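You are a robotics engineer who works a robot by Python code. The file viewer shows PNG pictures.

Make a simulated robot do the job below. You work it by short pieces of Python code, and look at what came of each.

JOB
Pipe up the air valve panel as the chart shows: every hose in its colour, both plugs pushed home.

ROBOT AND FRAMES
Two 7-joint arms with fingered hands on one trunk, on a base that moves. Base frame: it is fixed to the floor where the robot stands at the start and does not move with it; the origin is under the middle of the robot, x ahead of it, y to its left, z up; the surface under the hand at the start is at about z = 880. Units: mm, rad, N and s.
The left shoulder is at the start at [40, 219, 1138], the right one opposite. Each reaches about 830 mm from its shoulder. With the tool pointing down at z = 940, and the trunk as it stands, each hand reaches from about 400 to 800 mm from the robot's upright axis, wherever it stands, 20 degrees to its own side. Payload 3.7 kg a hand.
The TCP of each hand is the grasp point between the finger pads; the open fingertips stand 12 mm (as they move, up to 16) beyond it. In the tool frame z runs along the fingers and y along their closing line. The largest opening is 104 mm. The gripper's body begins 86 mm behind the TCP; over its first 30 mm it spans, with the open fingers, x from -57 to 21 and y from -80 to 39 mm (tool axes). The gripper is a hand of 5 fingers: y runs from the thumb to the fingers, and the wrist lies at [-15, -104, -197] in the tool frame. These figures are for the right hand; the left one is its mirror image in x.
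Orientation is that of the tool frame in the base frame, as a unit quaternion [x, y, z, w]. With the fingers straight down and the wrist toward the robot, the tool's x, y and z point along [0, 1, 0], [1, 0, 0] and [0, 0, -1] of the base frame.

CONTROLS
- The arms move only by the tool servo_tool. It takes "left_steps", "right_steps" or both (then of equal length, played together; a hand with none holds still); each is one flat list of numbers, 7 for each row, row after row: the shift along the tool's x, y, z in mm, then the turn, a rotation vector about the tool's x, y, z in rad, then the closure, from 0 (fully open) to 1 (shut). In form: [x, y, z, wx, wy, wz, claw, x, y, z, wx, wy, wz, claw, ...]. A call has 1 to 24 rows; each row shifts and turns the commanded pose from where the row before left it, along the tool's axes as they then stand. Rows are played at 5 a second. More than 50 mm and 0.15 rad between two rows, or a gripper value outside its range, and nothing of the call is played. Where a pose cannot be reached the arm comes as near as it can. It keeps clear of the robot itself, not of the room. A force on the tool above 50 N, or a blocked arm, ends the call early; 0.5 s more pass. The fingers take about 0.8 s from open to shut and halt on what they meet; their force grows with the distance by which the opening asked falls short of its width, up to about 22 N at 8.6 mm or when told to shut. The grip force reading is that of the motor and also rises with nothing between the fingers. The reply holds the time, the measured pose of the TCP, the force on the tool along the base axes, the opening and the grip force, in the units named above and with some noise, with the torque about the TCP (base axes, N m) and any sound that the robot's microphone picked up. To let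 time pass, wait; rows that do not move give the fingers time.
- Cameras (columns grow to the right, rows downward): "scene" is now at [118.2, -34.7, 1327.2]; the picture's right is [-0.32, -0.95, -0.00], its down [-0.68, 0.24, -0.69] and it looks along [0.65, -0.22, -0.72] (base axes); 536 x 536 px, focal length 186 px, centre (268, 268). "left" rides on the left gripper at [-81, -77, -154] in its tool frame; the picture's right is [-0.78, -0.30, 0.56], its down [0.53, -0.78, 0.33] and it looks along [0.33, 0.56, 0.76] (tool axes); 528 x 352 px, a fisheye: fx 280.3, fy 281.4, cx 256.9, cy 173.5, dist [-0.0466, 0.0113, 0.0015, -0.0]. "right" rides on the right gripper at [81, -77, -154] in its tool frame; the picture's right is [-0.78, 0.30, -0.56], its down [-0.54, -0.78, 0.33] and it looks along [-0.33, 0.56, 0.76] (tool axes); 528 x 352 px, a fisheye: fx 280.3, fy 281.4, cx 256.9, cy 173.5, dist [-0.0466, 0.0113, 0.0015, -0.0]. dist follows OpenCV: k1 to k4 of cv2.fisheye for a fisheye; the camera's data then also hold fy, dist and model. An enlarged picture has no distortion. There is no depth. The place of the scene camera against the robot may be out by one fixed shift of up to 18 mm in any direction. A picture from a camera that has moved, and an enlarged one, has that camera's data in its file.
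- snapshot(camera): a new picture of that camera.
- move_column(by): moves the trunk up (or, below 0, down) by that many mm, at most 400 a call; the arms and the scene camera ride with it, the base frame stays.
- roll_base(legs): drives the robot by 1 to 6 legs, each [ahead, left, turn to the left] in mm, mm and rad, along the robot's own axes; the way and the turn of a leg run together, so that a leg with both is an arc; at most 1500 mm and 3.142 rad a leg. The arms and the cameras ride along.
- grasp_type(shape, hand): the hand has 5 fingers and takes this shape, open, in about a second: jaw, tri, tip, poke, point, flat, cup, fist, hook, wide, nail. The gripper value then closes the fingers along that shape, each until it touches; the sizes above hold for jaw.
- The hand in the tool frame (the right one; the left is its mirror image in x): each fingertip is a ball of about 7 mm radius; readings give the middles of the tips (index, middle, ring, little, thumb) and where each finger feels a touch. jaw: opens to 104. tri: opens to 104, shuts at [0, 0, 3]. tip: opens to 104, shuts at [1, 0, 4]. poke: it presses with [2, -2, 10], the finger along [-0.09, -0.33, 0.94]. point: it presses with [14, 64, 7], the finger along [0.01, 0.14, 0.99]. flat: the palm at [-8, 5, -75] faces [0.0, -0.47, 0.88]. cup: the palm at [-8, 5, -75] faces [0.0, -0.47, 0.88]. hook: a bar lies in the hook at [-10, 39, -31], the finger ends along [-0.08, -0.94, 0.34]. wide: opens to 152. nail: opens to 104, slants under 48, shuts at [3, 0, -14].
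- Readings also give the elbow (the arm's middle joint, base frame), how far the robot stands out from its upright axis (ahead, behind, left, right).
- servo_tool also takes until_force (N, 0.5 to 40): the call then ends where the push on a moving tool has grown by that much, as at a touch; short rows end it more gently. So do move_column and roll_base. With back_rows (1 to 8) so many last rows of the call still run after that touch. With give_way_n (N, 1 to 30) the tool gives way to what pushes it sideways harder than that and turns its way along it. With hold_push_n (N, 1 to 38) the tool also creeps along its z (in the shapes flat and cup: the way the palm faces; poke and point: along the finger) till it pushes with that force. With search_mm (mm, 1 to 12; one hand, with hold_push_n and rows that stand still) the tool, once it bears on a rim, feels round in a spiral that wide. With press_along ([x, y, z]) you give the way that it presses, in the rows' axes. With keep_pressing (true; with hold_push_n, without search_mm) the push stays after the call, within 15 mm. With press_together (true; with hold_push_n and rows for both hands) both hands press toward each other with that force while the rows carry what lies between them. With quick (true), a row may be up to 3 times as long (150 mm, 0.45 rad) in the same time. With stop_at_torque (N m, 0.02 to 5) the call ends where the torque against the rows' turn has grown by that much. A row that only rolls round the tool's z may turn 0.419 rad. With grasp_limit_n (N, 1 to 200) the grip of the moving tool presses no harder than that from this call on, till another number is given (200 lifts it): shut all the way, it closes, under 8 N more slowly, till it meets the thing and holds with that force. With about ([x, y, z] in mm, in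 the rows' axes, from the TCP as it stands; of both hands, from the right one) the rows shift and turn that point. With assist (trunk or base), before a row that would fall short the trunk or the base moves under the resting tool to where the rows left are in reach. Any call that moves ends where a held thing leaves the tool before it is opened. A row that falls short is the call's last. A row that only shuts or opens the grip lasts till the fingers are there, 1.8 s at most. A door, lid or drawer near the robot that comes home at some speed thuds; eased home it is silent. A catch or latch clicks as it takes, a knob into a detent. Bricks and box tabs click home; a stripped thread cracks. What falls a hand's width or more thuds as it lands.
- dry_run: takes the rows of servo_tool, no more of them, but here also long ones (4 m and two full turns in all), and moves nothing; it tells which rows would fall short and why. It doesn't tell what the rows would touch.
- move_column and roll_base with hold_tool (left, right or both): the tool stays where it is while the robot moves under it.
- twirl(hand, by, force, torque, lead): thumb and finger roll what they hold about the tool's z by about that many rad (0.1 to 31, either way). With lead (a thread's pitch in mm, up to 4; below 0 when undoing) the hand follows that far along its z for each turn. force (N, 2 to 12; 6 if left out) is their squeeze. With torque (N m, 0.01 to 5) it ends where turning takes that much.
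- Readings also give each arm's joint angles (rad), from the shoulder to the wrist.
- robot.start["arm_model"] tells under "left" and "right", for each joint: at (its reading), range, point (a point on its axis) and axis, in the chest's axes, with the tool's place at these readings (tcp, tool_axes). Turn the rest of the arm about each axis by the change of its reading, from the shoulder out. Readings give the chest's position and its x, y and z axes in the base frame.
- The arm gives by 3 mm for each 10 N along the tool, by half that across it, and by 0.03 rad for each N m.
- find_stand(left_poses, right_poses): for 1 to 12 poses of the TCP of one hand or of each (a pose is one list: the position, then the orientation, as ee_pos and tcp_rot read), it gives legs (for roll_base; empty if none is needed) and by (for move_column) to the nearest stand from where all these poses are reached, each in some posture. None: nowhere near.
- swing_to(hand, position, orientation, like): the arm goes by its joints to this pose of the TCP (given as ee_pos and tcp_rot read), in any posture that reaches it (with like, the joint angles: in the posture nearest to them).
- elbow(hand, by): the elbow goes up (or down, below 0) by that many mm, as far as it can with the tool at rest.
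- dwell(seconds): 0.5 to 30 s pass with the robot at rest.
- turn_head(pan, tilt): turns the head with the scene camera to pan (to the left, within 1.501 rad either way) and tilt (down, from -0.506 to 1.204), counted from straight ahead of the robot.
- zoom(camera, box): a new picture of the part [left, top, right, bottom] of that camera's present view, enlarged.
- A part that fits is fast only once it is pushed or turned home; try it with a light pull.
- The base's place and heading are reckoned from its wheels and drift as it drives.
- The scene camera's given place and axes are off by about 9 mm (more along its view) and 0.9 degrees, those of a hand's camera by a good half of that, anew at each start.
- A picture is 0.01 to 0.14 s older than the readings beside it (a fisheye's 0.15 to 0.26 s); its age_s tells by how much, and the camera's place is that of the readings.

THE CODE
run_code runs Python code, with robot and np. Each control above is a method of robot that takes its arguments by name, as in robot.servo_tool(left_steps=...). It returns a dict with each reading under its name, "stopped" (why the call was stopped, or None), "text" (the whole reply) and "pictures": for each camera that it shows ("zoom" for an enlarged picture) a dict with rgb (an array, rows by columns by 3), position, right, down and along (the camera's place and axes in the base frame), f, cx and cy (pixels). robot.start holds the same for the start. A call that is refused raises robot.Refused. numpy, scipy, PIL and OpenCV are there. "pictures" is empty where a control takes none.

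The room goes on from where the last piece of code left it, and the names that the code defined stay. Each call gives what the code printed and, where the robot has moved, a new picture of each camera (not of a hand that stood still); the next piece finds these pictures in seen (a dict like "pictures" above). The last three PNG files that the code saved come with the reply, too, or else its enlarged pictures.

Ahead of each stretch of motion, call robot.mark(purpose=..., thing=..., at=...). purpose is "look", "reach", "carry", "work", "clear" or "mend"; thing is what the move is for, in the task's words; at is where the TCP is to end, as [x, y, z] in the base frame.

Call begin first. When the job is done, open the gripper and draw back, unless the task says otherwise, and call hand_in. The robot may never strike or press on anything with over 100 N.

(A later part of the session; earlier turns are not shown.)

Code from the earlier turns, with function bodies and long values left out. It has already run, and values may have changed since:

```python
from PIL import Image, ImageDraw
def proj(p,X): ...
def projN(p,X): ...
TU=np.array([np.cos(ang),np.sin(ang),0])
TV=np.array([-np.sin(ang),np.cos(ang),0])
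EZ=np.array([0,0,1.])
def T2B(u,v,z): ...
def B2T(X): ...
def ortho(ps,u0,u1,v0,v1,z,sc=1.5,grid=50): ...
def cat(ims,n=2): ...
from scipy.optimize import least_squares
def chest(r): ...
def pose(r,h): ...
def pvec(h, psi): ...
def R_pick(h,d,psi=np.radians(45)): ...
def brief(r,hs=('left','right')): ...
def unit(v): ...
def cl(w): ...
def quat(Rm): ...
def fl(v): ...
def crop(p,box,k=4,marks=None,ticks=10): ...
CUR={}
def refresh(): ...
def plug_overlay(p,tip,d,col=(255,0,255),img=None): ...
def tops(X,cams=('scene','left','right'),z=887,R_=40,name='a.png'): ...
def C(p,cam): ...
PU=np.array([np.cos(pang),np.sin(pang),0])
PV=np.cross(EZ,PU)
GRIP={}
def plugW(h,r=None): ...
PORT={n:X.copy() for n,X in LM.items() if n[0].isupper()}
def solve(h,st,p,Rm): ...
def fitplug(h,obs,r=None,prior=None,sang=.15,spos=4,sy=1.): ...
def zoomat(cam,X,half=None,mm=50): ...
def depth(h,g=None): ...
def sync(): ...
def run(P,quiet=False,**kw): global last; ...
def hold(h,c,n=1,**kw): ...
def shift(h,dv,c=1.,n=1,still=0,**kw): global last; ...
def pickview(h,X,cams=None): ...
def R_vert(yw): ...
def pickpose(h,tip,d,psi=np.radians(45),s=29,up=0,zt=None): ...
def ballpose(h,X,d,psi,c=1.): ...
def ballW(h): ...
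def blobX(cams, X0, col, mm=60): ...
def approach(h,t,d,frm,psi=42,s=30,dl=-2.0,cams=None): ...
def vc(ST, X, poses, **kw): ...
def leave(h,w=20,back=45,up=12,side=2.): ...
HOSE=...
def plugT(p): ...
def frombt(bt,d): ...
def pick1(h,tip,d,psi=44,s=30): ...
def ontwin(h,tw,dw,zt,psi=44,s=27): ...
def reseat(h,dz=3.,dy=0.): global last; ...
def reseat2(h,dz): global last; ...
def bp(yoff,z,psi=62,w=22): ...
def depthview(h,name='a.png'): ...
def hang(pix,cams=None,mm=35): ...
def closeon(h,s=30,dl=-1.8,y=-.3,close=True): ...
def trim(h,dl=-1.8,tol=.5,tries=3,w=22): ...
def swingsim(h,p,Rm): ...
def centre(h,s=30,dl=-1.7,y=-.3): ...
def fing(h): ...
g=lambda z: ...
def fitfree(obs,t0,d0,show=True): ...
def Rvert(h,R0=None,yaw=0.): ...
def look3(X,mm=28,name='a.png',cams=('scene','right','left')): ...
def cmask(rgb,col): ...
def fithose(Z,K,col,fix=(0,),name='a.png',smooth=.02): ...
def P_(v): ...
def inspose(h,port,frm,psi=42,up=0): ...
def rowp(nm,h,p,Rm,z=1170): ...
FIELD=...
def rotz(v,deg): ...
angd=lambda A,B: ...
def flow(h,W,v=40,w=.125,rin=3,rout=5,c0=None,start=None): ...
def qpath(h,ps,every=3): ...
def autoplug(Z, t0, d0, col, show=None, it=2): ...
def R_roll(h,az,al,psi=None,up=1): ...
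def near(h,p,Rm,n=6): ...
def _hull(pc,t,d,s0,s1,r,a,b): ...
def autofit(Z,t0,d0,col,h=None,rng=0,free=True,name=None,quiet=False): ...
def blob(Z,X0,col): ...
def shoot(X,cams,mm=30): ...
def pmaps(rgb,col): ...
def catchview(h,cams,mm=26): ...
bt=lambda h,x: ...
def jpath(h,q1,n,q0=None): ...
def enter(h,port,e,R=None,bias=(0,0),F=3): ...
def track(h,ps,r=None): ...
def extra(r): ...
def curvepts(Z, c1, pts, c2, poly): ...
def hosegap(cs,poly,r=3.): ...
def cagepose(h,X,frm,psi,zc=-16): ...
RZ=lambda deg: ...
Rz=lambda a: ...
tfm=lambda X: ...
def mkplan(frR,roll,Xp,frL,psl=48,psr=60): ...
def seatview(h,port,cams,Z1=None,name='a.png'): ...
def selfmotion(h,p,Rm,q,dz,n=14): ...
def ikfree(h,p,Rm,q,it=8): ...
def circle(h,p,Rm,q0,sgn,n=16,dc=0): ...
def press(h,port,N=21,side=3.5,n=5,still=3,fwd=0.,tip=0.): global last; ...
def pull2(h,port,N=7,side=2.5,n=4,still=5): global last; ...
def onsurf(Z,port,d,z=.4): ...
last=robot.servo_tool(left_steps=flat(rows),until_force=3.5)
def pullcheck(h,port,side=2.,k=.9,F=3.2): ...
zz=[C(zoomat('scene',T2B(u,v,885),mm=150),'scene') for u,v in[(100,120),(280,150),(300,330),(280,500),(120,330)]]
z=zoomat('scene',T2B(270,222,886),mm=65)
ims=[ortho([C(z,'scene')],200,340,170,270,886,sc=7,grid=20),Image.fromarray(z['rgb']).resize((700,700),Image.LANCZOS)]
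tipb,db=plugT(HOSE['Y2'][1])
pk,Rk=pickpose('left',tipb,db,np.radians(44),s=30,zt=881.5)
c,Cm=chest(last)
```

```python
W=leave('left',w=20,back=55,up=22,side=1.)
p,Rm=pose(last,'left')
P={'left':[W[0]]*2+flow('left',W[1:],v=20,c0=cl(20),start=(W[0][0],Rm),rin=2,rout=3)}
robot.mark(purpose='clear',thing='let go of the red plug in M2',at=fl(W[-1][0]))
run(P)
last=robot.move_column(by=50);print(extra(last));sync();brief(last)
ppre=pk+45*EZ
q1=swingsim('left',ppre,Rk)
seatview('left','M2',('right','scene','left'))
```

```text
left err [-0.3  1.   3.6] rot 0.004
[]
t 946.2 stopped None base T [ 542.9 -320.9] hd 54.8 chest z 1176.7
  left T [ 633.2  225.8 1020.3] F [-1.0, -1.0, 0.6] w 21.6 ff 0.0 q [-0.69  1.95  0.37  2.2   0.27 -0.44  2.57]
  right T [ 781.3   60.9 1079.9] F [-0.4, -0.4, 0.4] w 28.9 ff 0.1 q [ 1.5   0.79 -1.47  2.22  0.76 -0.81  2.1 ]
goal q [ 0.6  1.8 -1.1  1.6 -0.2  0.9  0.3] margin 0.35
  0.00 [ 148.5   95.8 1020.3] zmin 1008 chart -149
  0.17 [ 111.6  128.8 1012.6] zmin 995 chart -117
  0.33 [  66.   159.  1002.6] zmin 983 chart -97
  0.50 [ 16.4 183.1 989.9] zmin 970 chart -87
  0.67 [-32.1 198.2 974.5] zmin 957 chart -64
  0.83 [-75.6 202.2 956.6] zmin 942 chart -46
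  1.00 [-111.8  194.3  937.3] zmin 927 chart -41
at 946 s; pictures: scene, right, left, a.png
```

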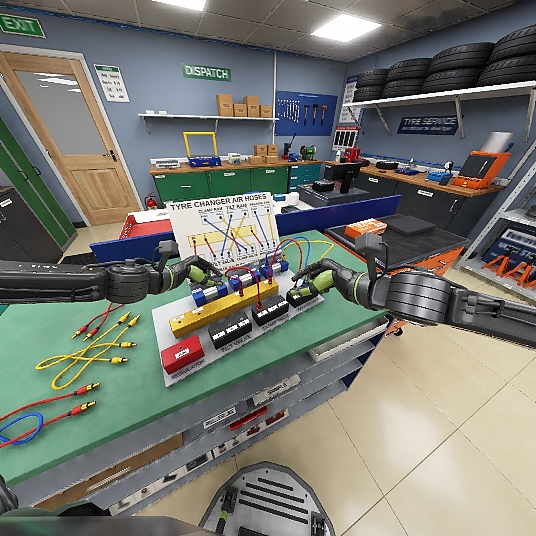

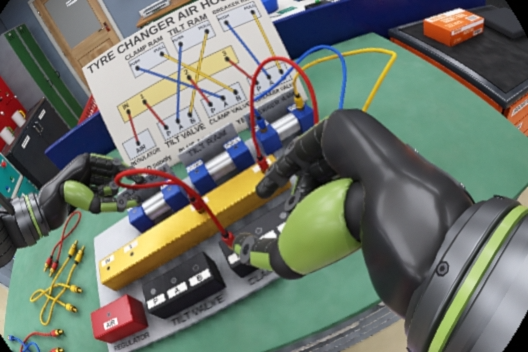

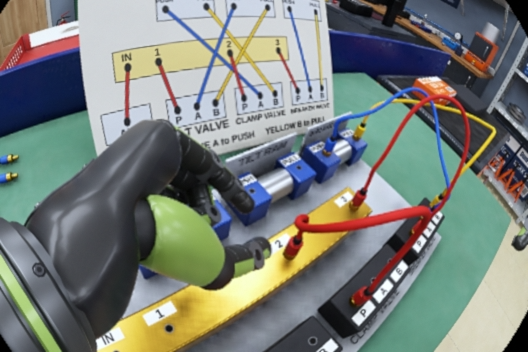

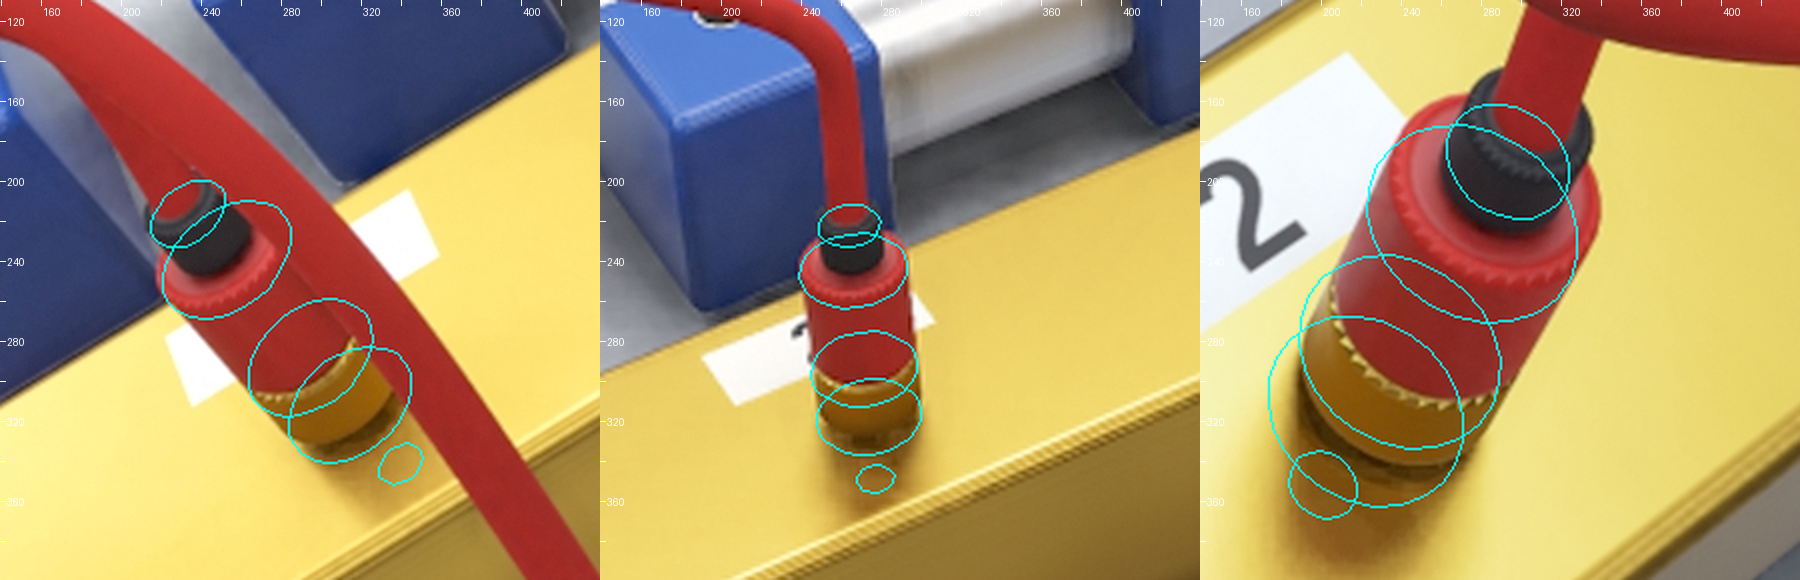

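```python
def seats(names,cam='scene',name='a.png',k=4):
    refresh();ims=[]
    for n in names:
        z=zoomat(cam,PORT[n]+6*EZ,mm=14);pc=C(z,cam);u,v=proj(pc,PORT[n]+5*EZ);sc=z['f']/((PORT[n]-z['position'])@z['along']);hh=int(13*sc)
        im=Image.fromarray(g(z)['rgb']).crop((int(u-hh),int(v-hh),int(u+hh),int(v+hh))).resize((440,440),Image.LANCZOS);d_=ImageDraw.Draw(im);f=220/hh
        th=np.linspace(0,2*np.pi,40)
        for zz_,col in((0,'cyan'),(8,'magenta')):
            uv=projN(pc,PORT[n]+zz_*EZ+7*(np.cos(th)[:,None]*PU+np.sin(th)[:,None]*PV))
            for x in uv[::2]: xx,yy=(x[0]+.5-int(u-hh))*f,(x[1]+.5-int(v-hh))*f;d_.ellipse([xx-1,yy-1,xx+1,yy+1],fill=col)
        d_.text((5,5),n,fill='white');ims.append(im)
    cat(ims,k).save(name)
seats(['M2','M3','P2','P3','A3','B3','PUSH3','PULL3']);seats(['M2','M3','P2'],'left','b.png',3)
```

```text
at 946 s; pictures: a.png, b.png
```

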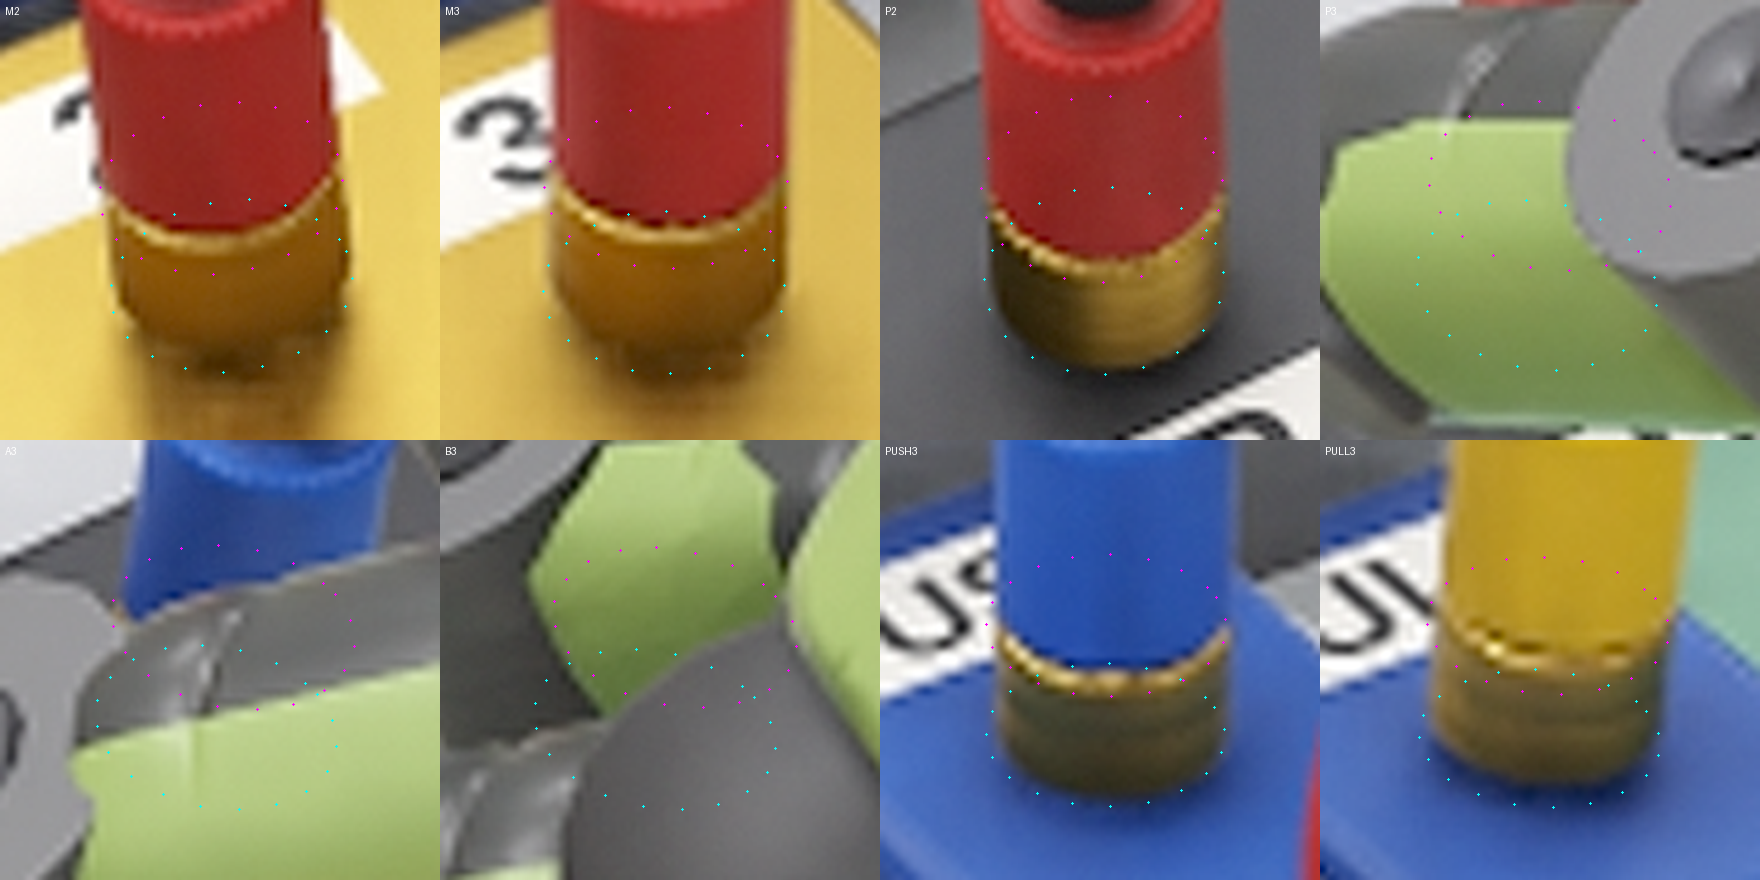

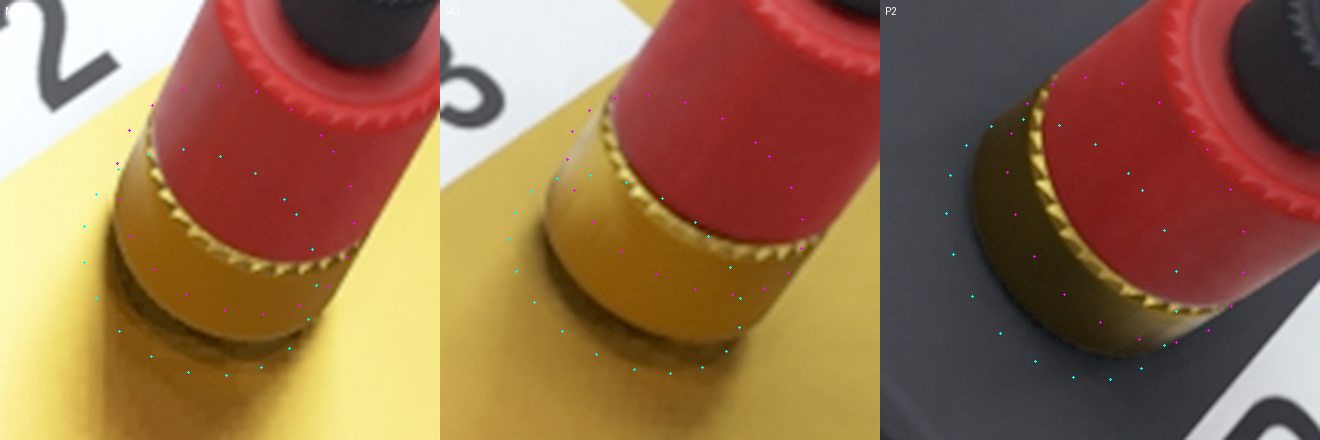

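```python
robot.mark(purpose='reach',thing='plug of the second yellow hose',at=fl(pk))
last=robot.swing_to(hand='left',position=fl(pk+40*EZ),orientation=quat(Rk),like=fl(q1));print(extra(last));sync();brief(last,('left',))
pickview('left',tipb-28*db)
```

```text
[]
t 950.1 stopped None base T [ 542.9 -320.9] hd 54.8 chest z 1176.0
  left T [360.6 281.2 932.4] F [0.4, 0.2, -0.1] w 21.6 ff 0.2 q [ 0.58  1.8  -1.13  1.6  -0.15  0.89  0.28]
index [376.  273.8 929. ] thumb [347.8 293.9 929.7]
at 950 s; pictures: scene, left, a.png
```

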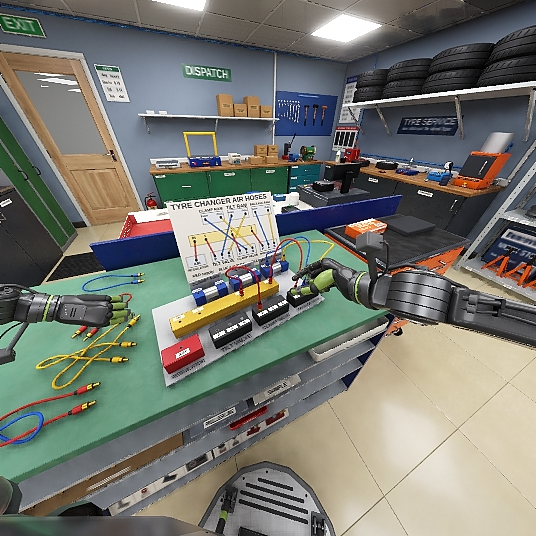

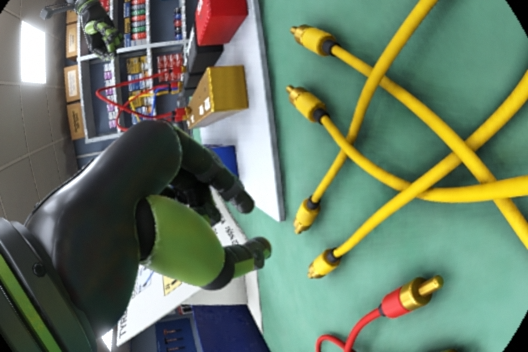

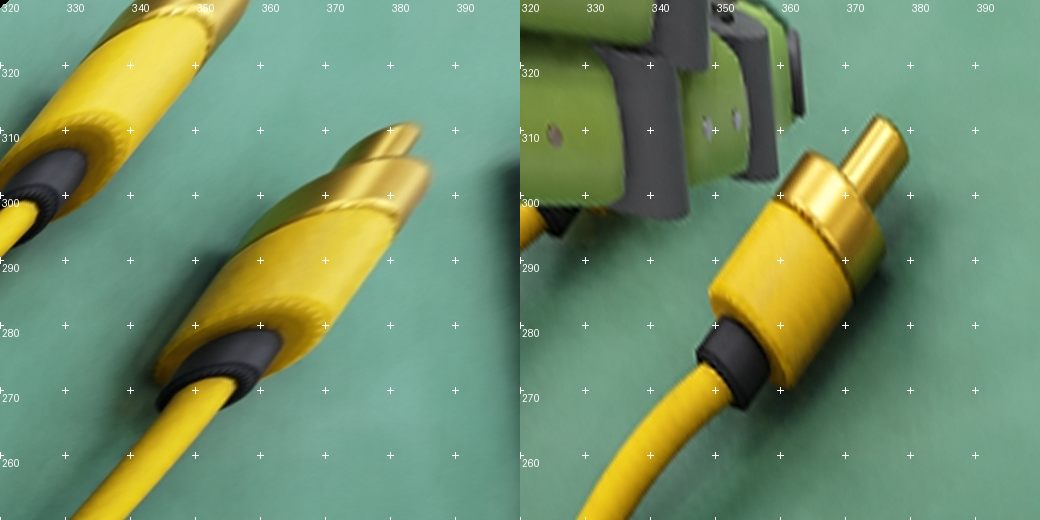

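```python
tops(T2B(335,318,887),cams=('left','scene'),name='b.png')
tipb,db=plugT(((378.9,308.4),(351.2,270.8)))
robot.mark(purpose='reach',thing='plug of the second yellow hose',at=fl(pk))
zt=pick1('left',tipb,db,psi=44,s=29)
pickview('left',tipb-28*db)
```

```text
left err [-0.1  1.9  0.8] rot 0.004
  >> ["stopped in row 6 (left hand): the force on the tool changed by as much as was asked; the commanded pose now lies on the row's line, as far along as the tool got"]
  down [360.4 285.  887.7] aim [361.7 285.1 889. ] [[-2.0, 10.0, 6.3], None, None, None, [-0.2, -6.4, 2.0]]
  >> ['stopped in row 2 (left hand): the held thing left the tool; the commanded pose is now the measured one']
  left tips [-0.5, 14.1, 2.8]  [-0.2, -14.3, 2.3] touch [[-2.8, 15.3, 10.8], None, None, None, None] w 20.7 ff 3.0 F [-0.3, -0.4, 0.7]
index [371.1 276.2 888.3] thumb [348.2 292.9 889. ]
at 954 s; pictures: scene, left, b.png, a.png
```

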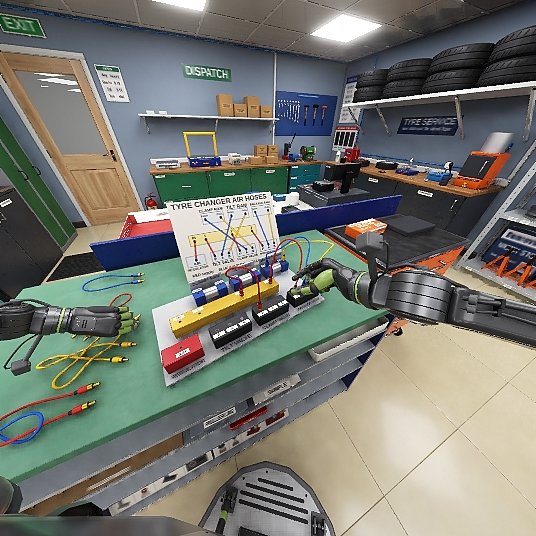

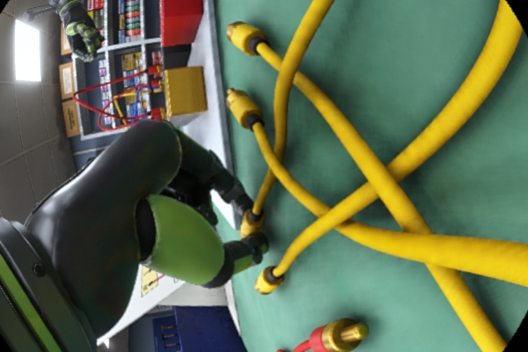

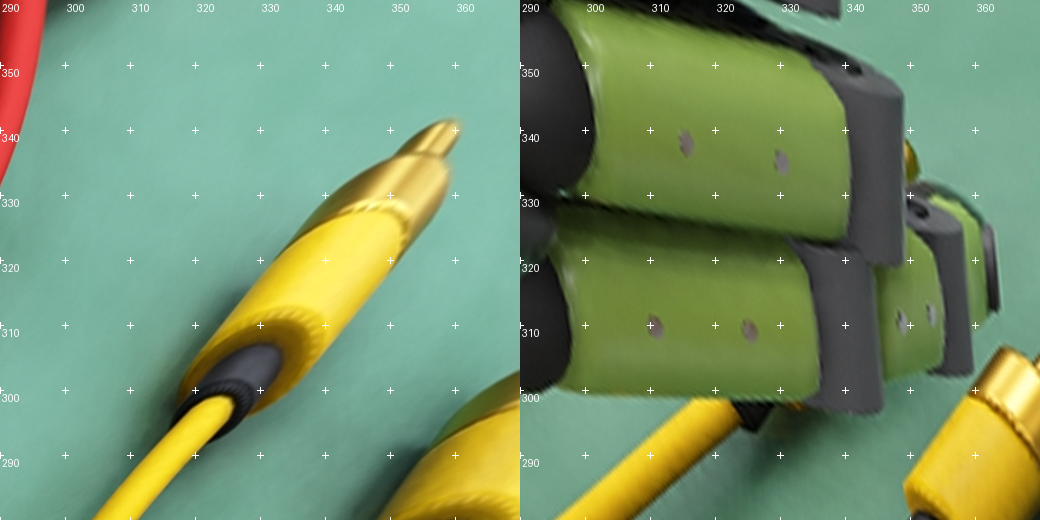

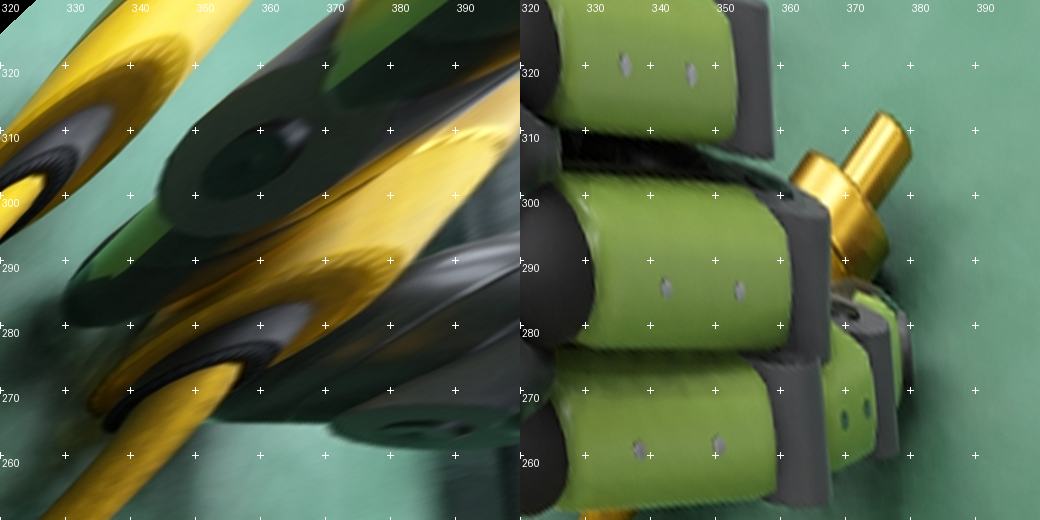

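```python
hold('left',1.,n=2,grasp_limit_n=3.5); fing('left'); print(B2T(ballW('left')))
```

```text
left tips [-0.5, 14.1, 2.8]  [-0.2, -14.3, 2.3] touch [[-3.5, 14.7, 11.7], None, None, None, None] w 20.7 ff 2.7 F [-0.3, 0.1, 0.6]
[360.2 285.1 887.6]
at 955 s; pictures: scene
```

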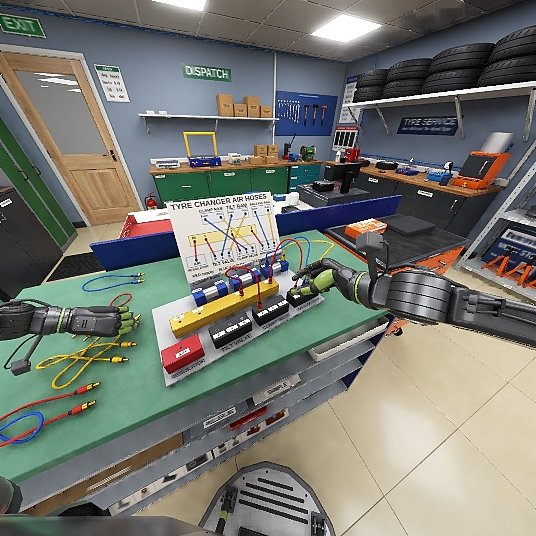

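```python
z=depthview('left');print(last['text'][:900])
```

```text
t: 954.5
left_ee_pos: [743.5, -242.7, 890.2]
left_tcp_rot: [0.861, 0.324, 0.367, -0.141]
left_ft_force: [-0.3, 0.1, 0.6]
left_mean force: [0.08, -0.26, 0.75]
left_torque: [-0.01, -0.04, 0.0]
left_grip_width: 20.7
left_finger_force: 2.7
left_shape: tip
left_fingertips: [[-0.5, 14.1, 2.8], [9.1, -4.1, -53.3], [25.4, -6.4, -61.0], [36.7, -6.4, -67.0], [-0.2, -14.3, 2.3]]
left_touch: [[-3.5, 14.7, 11.7], -, -, -, -]
left_joint angles: [0.562, 1.733, -1.199, 1.562, -0.099, 0.831, 0.169]
left_elbow: [452.9, -461.4, 1205.9]
right_ee_pos: [1109.2, -548.1, 1079.6]
right_tcp_rot: [0.365, 0.809, 0.19, -0.42]
right_ft_force: [0.5, 0.3, -0.2]
right_mean force: [0.12, -0.11, -0.14]
right_torque: [0.01, 0.02, -0.02]
right_grip_width: 28.9
right_finger_force: 0.1
right_shape: tip
right_fingertips: [[0.7, 21.8, 3.4], [-7.9, -4.3, -46.4], [-24.4, -6.9, -55.1], [-35.3, -7.9, -61.6], [-0.5, -23.0, 3.0]]
rig
at 955 s; pictures: a.png
```

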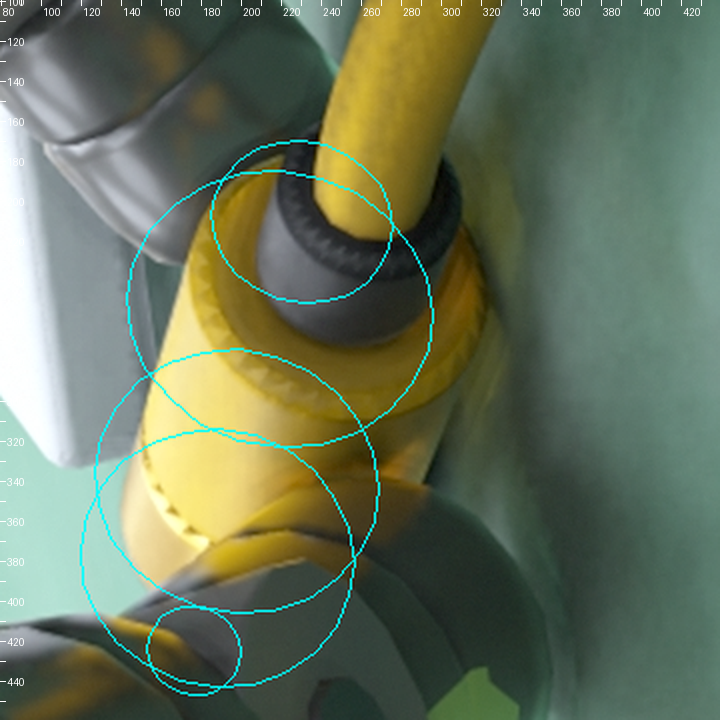

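```python
hold('left',1.,n=2,grasp_limit_n=5.5);fing('left');print(B2T(ballW('left')));z=depthview('left')
```

```text
left tips [-0.5, 14.1, 2.8]  [-0.2, -14.3, 2.3] touch [[-3.8, 14.3, 10.6], None, None, None, None] w 20.7 ff 2.7 F [-0.8, -0.5, 1.2]
[360.2 285.1 887.6]
at 955 s; pictures: scene, a.png
```

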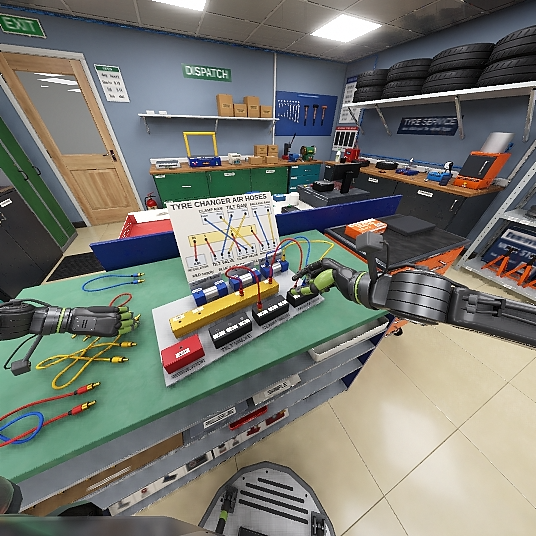

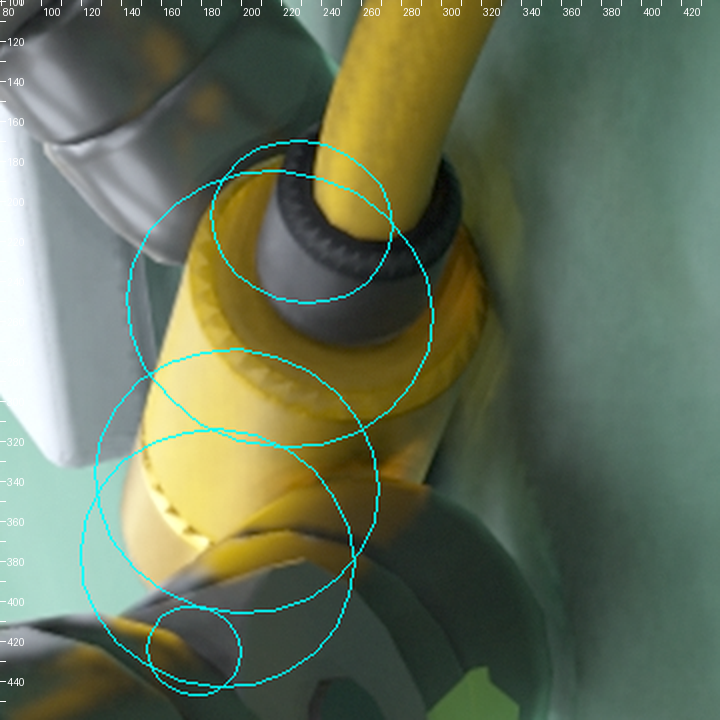

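```python
robot.mark(purpose='reach',thing='plug of the second yellow hose',at=fl(pose(last,'left')[0]+1*EZ))
shift('left',1.3*EZ,c=cl(25),n=1,still=1);fing('left');print(B2T(ballW('left')))
hold('left',1.,n=2,grasp_limit_n=3.5);fing('left');print(B2T(ballW('left')));z=depthview('left')
```

```text
left tips [0.0, 19.6, 4.8]  [0.2, -20.5, 3.0] touch None w 22.7 ff 0.1 F [0.5, -0.2, -0.7]
[360.8 283.9 888.9]
  left tips [-1.4, 11.4, 5.4]  [-0.5, -13.5, 2.6] touch [[-1.5, 6.5, 5.7], None, None, None, [-1.1, -7.1, 4.4]] w 6.3 ff 3.2 F [0.3, 0.3, 0.3]
[360.7 283.9 889.1]
at 957 s; pictures: scene, left, a.png
```

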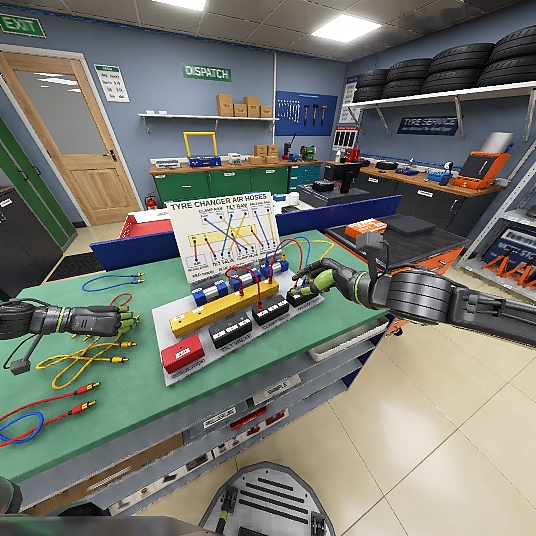

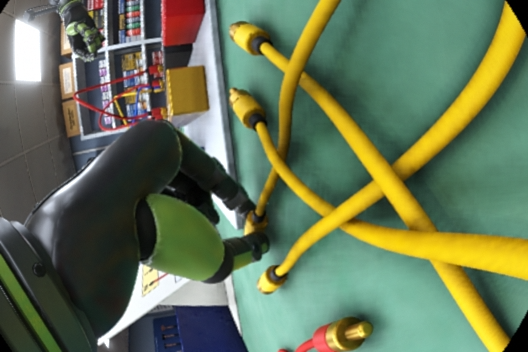

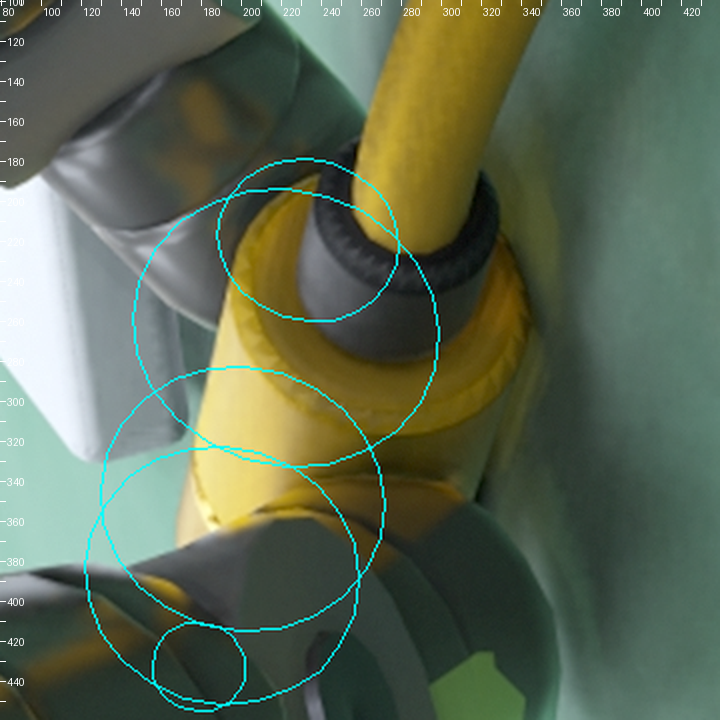

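```python
tipa,da=plugT(((349.9,335.2),(322.3,297.2)))
ontwin('left',tipa,da,889.1,psi=44,s=27)
z=depthview('left')
```

```text
left err [ 0.3  1.2 -1.6] rot 0.006
  on twin [335.9 312.6 901.2] above pick by 12.1
  left tips [-1.4, 11.4, 5.4]  [-0.5, -13.5, 2.6] touch [[-0.6, 6.4, 4.4], None, None, None, [-1.5, -8.3, 4.5]] w 6.3 ff 3.6 F [-0.4, 0.2, 0.2]
at 960 s; pictures: scene, left, a.png
```

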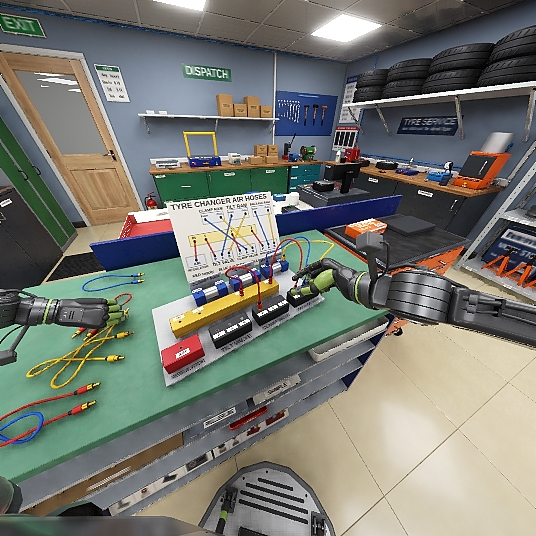

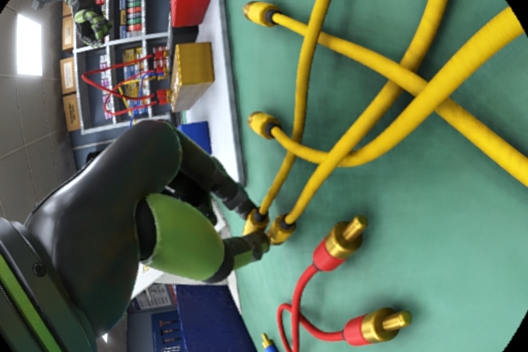

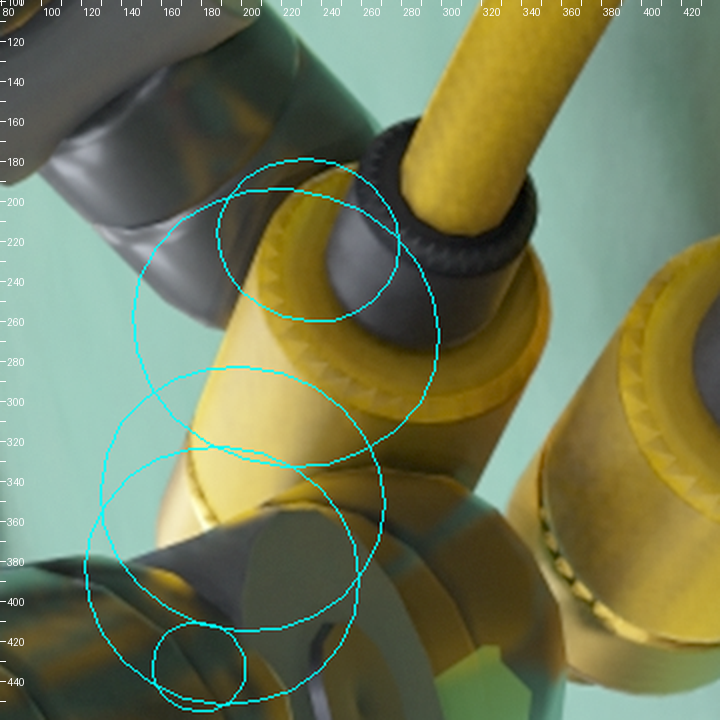

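```python
refresh();z=zoomat('left',tipa-30*da+5*EZ,mm=32);im=plug_overlay(C(z,'left'),tipa-2*EZ,da,col=(0,255,255))
zs=zoomat('scene',tipa-30*da+5*EZ,mm=45);ims=plug_overlay(C(zs,'scene'),tipa-2*EZ,da,col=(0,255,255))
cat([crop(g(dict(z,rgb=np.array(im))),(40,40,480,480),2,ticks=20),crop(g(dict(zs,rgb=np.array(ims))),(40,40,480,480),2,ticks=20)],2).save('a.png')
```

```text
at 960 s; pictures: a.png
```

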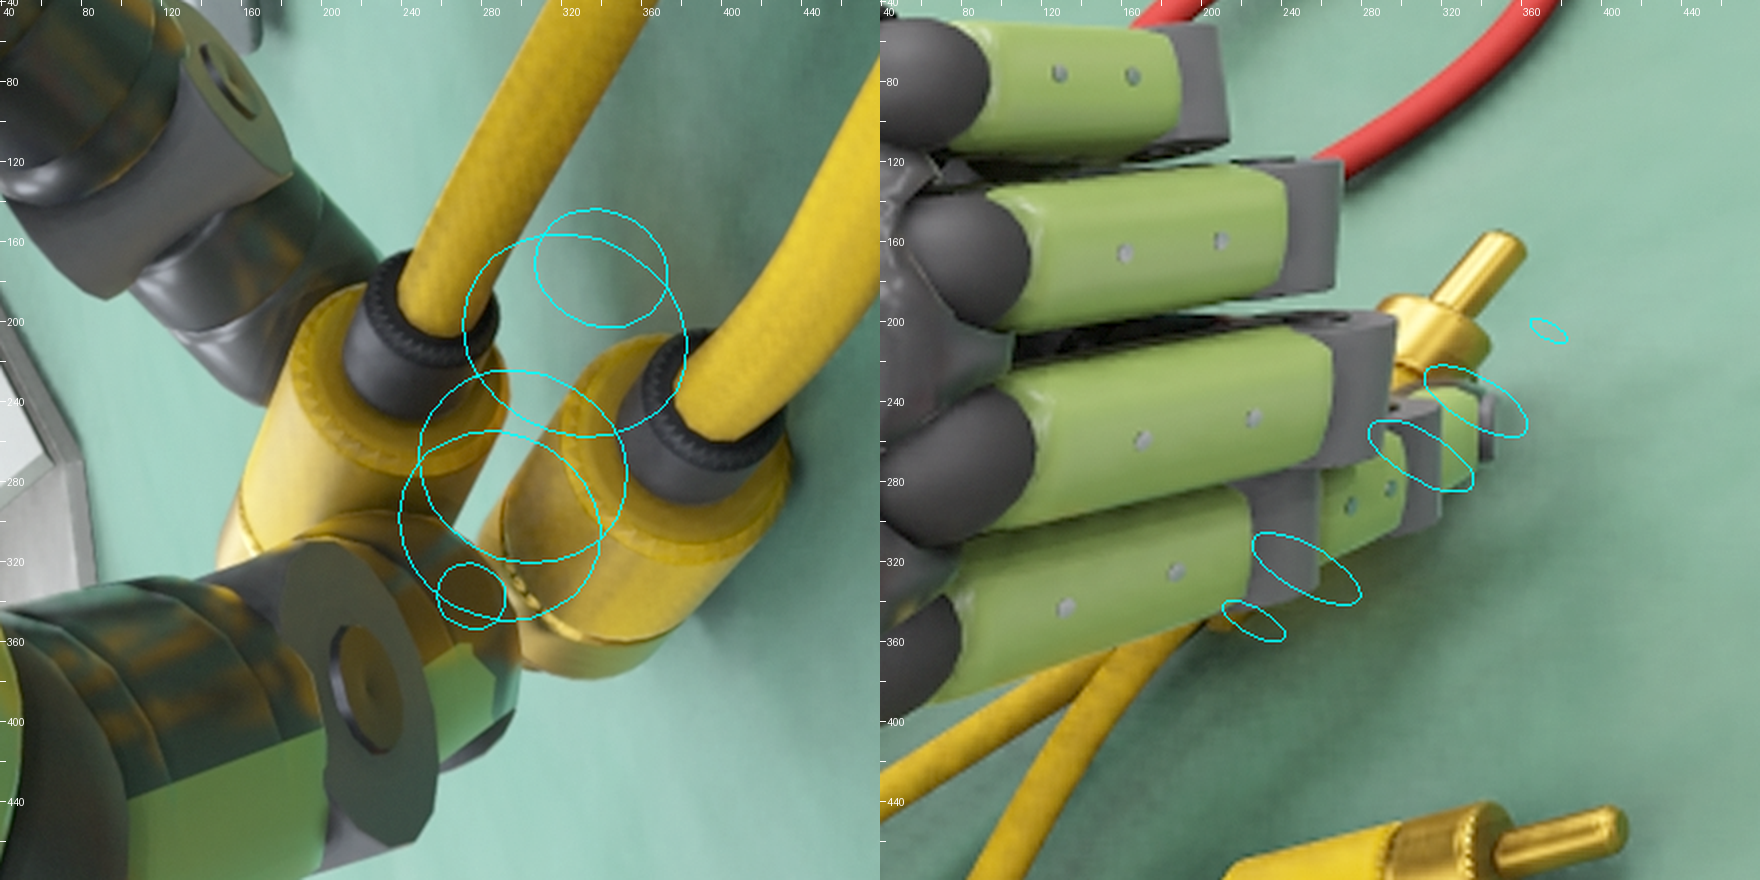

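```python
def twinfit(z,h,obs,tip0,d0,sa=3.,zc=887.):
    lat=np.cross(EZ,d0);pc=C(z,h)
    def mk(x): d=unit(d0+x[2]*lat);t=tip0-30*d0+x[0]*d0+x[1]*lat+30*d;t[2]=zc+x[3];return t,d
    def res(x):
        t,d=mk(x);o=[]
        for s_,uv in obs: X=t-s_*d;o+=list((proj(pc,X)-uv)*((X-pc['position'])@pc['along'])/pc['f']/.4)
        return np.r_[o,x[0]/sa,x[2]/.3,x[3]/.8]
    so=least_squares(res,np.zeros(4));print('along %.1f left %.1f turn %.2f dz %.1f'%tuple(so.x),so.fun[:-3]);return mk(so.x)
ta,da2=twinfit(z,'left',[(47,(397,238)),(39,(375,262)),(21,(338,312))],tipa,da)
fitplug('left',[(z,'left',47,(256,194)),(z,'left',39,(237,230)),(z,'left',21,(197,290))],sy=.5,spos=3,sang=.3);depth('left')
tw,dw=plugW('left');print(B2T(tw-30*dw),B2T(ta-30*da2),B2T(ballW('left')))
```

```text
along -5.4 left 9.7 turn -0.12 dz -0.9 [-0.8  0.1  0.1  0.3  0.1 -0.1]
left tip [20.9  0.1 21.7] centre [-2.9 -0.9  3.4] y0 -1.0 psi 52.3 side 2.1 res/sigma [-0.1  0.3 -0.2 -0.1 -0.1  0.3]
   left depth offset 1.1 (+ is outward), grip 27.9 from tip, y -0.9
[334.1 311.6 899.9] [321.3 312.3 886.1] [335.9 312.6 901.2]
at 960 s; pictures: none, as the robot has not moved
```

```python
X0=ballW('left');X=ta-28*da2;X[2]=X0[2];X=X+.8*R_pick('left',da2)[:,1]
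robot.mark(purpose='work',thing='seat the plug deeper in the pinch',at=fl(X))
run({'left':[ballpose('left',X0+5*EZ,da,44),ballpose('left',X0+(X-X0)*.6+8*EZ,unit(da+da2),44),ballpose('left',X+7*EZ,da2,44),ballpose('left',X+6*EZ,da2,44)]});fing('left')
refresh();z=zoomat('left',ta-30*da2+5*EZ,mm=32);im=plug_overlay(C(z,'left'),ta,da2,col=(0,255,255))
crop(g(dict(z,rgb=np.array(im))),(40,40,480,480),2,ticks=20).save('a.png')
```

```text
left err [-1.  -0.2  1.7] rot 0.001
  left tips [-1.4, 11.4, 5.4]  [-0.3, -12.7, 2.2] touch [[-1.0, 6.3, 5.3], None, None, None, [-0.6, -7.9, 4.9]] w 6.3 ff 3.4 F [-0.8, 0.4, -0.3]
at 966 s; pictures: scene, left, a.png
```

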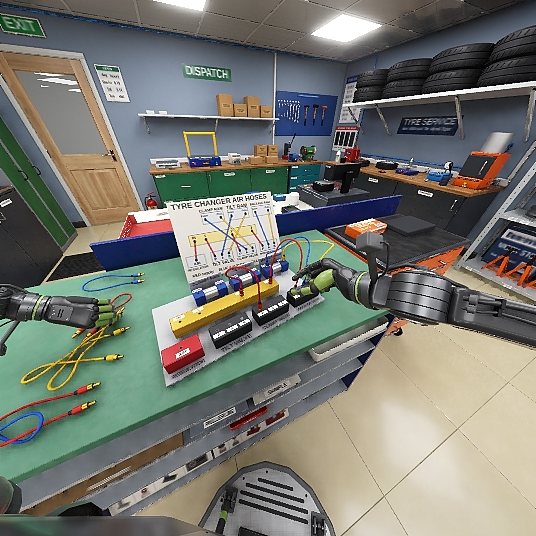

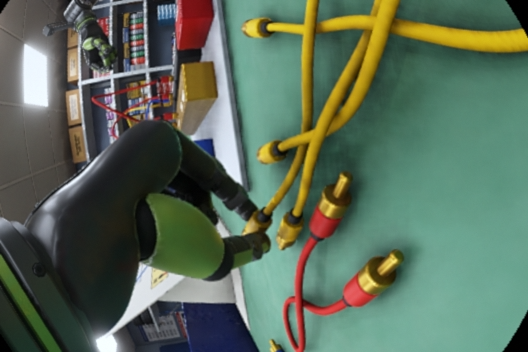

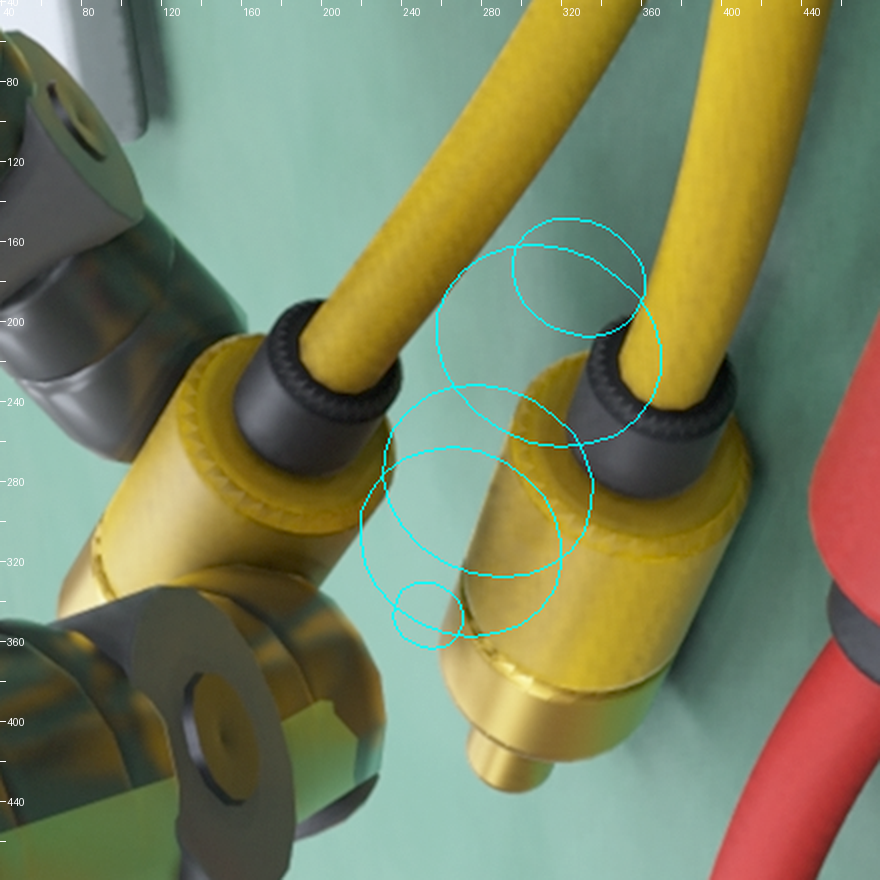

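```python
ta3,da3=twinfit(z,'left',[(47,(371,228)),(39,(356,262)),(21,(324,335)),(0,(294,417))],ta,da2,sa=5)
fitplug('left',[(z,'left',47,(208,220)),(z,'left',39,(183,255)),(z,'left',21,(135,312))],sy=.5,spos=3,sang=.3);depth('left')
tw,dw=plugW('left');print(B2T(tw-30*dw),B2T(ta3-30*da3),B2T(ballW('left')),np.degrees(np.arctan2(da3@TV,da3@TU)),np.degrees(np.arctan2(dw@TV,dw@TU)))
zz=[C(zoomat('scene',T2B(290,240,885),mm=130),'scene')]
cat([ortho(zz,130,430,110,380,885,sc=3),ortho([C(CUR['left'],'left')],130,430,110,380,884,sc=3)],2).save('a.png')
```

```text
along -6.1 left 10.9 turn 0.07 dz -0.5 [ 0.  -0.8 -0.1  0.3  0.1  1.3 -0.3 -0.6]
left tip [20.3  1.9 22.5] centre [-4.1 -0.8  5.2] y0 -0.7 psi 54.6 side 5.1 res/sigma [-0.1  0.1 -0.1 -0.4 -0.2 -0. ]
   left depth offset 3.1 (+ is outward), grip 27.9 from tip, y -0.6
[320.7 312.4 905.5] [309.1 315.2 886.5] [322.2 312.9 908.9] 50.747579946307596 41.775439018557364
at 970 s; pictures: a.png
```

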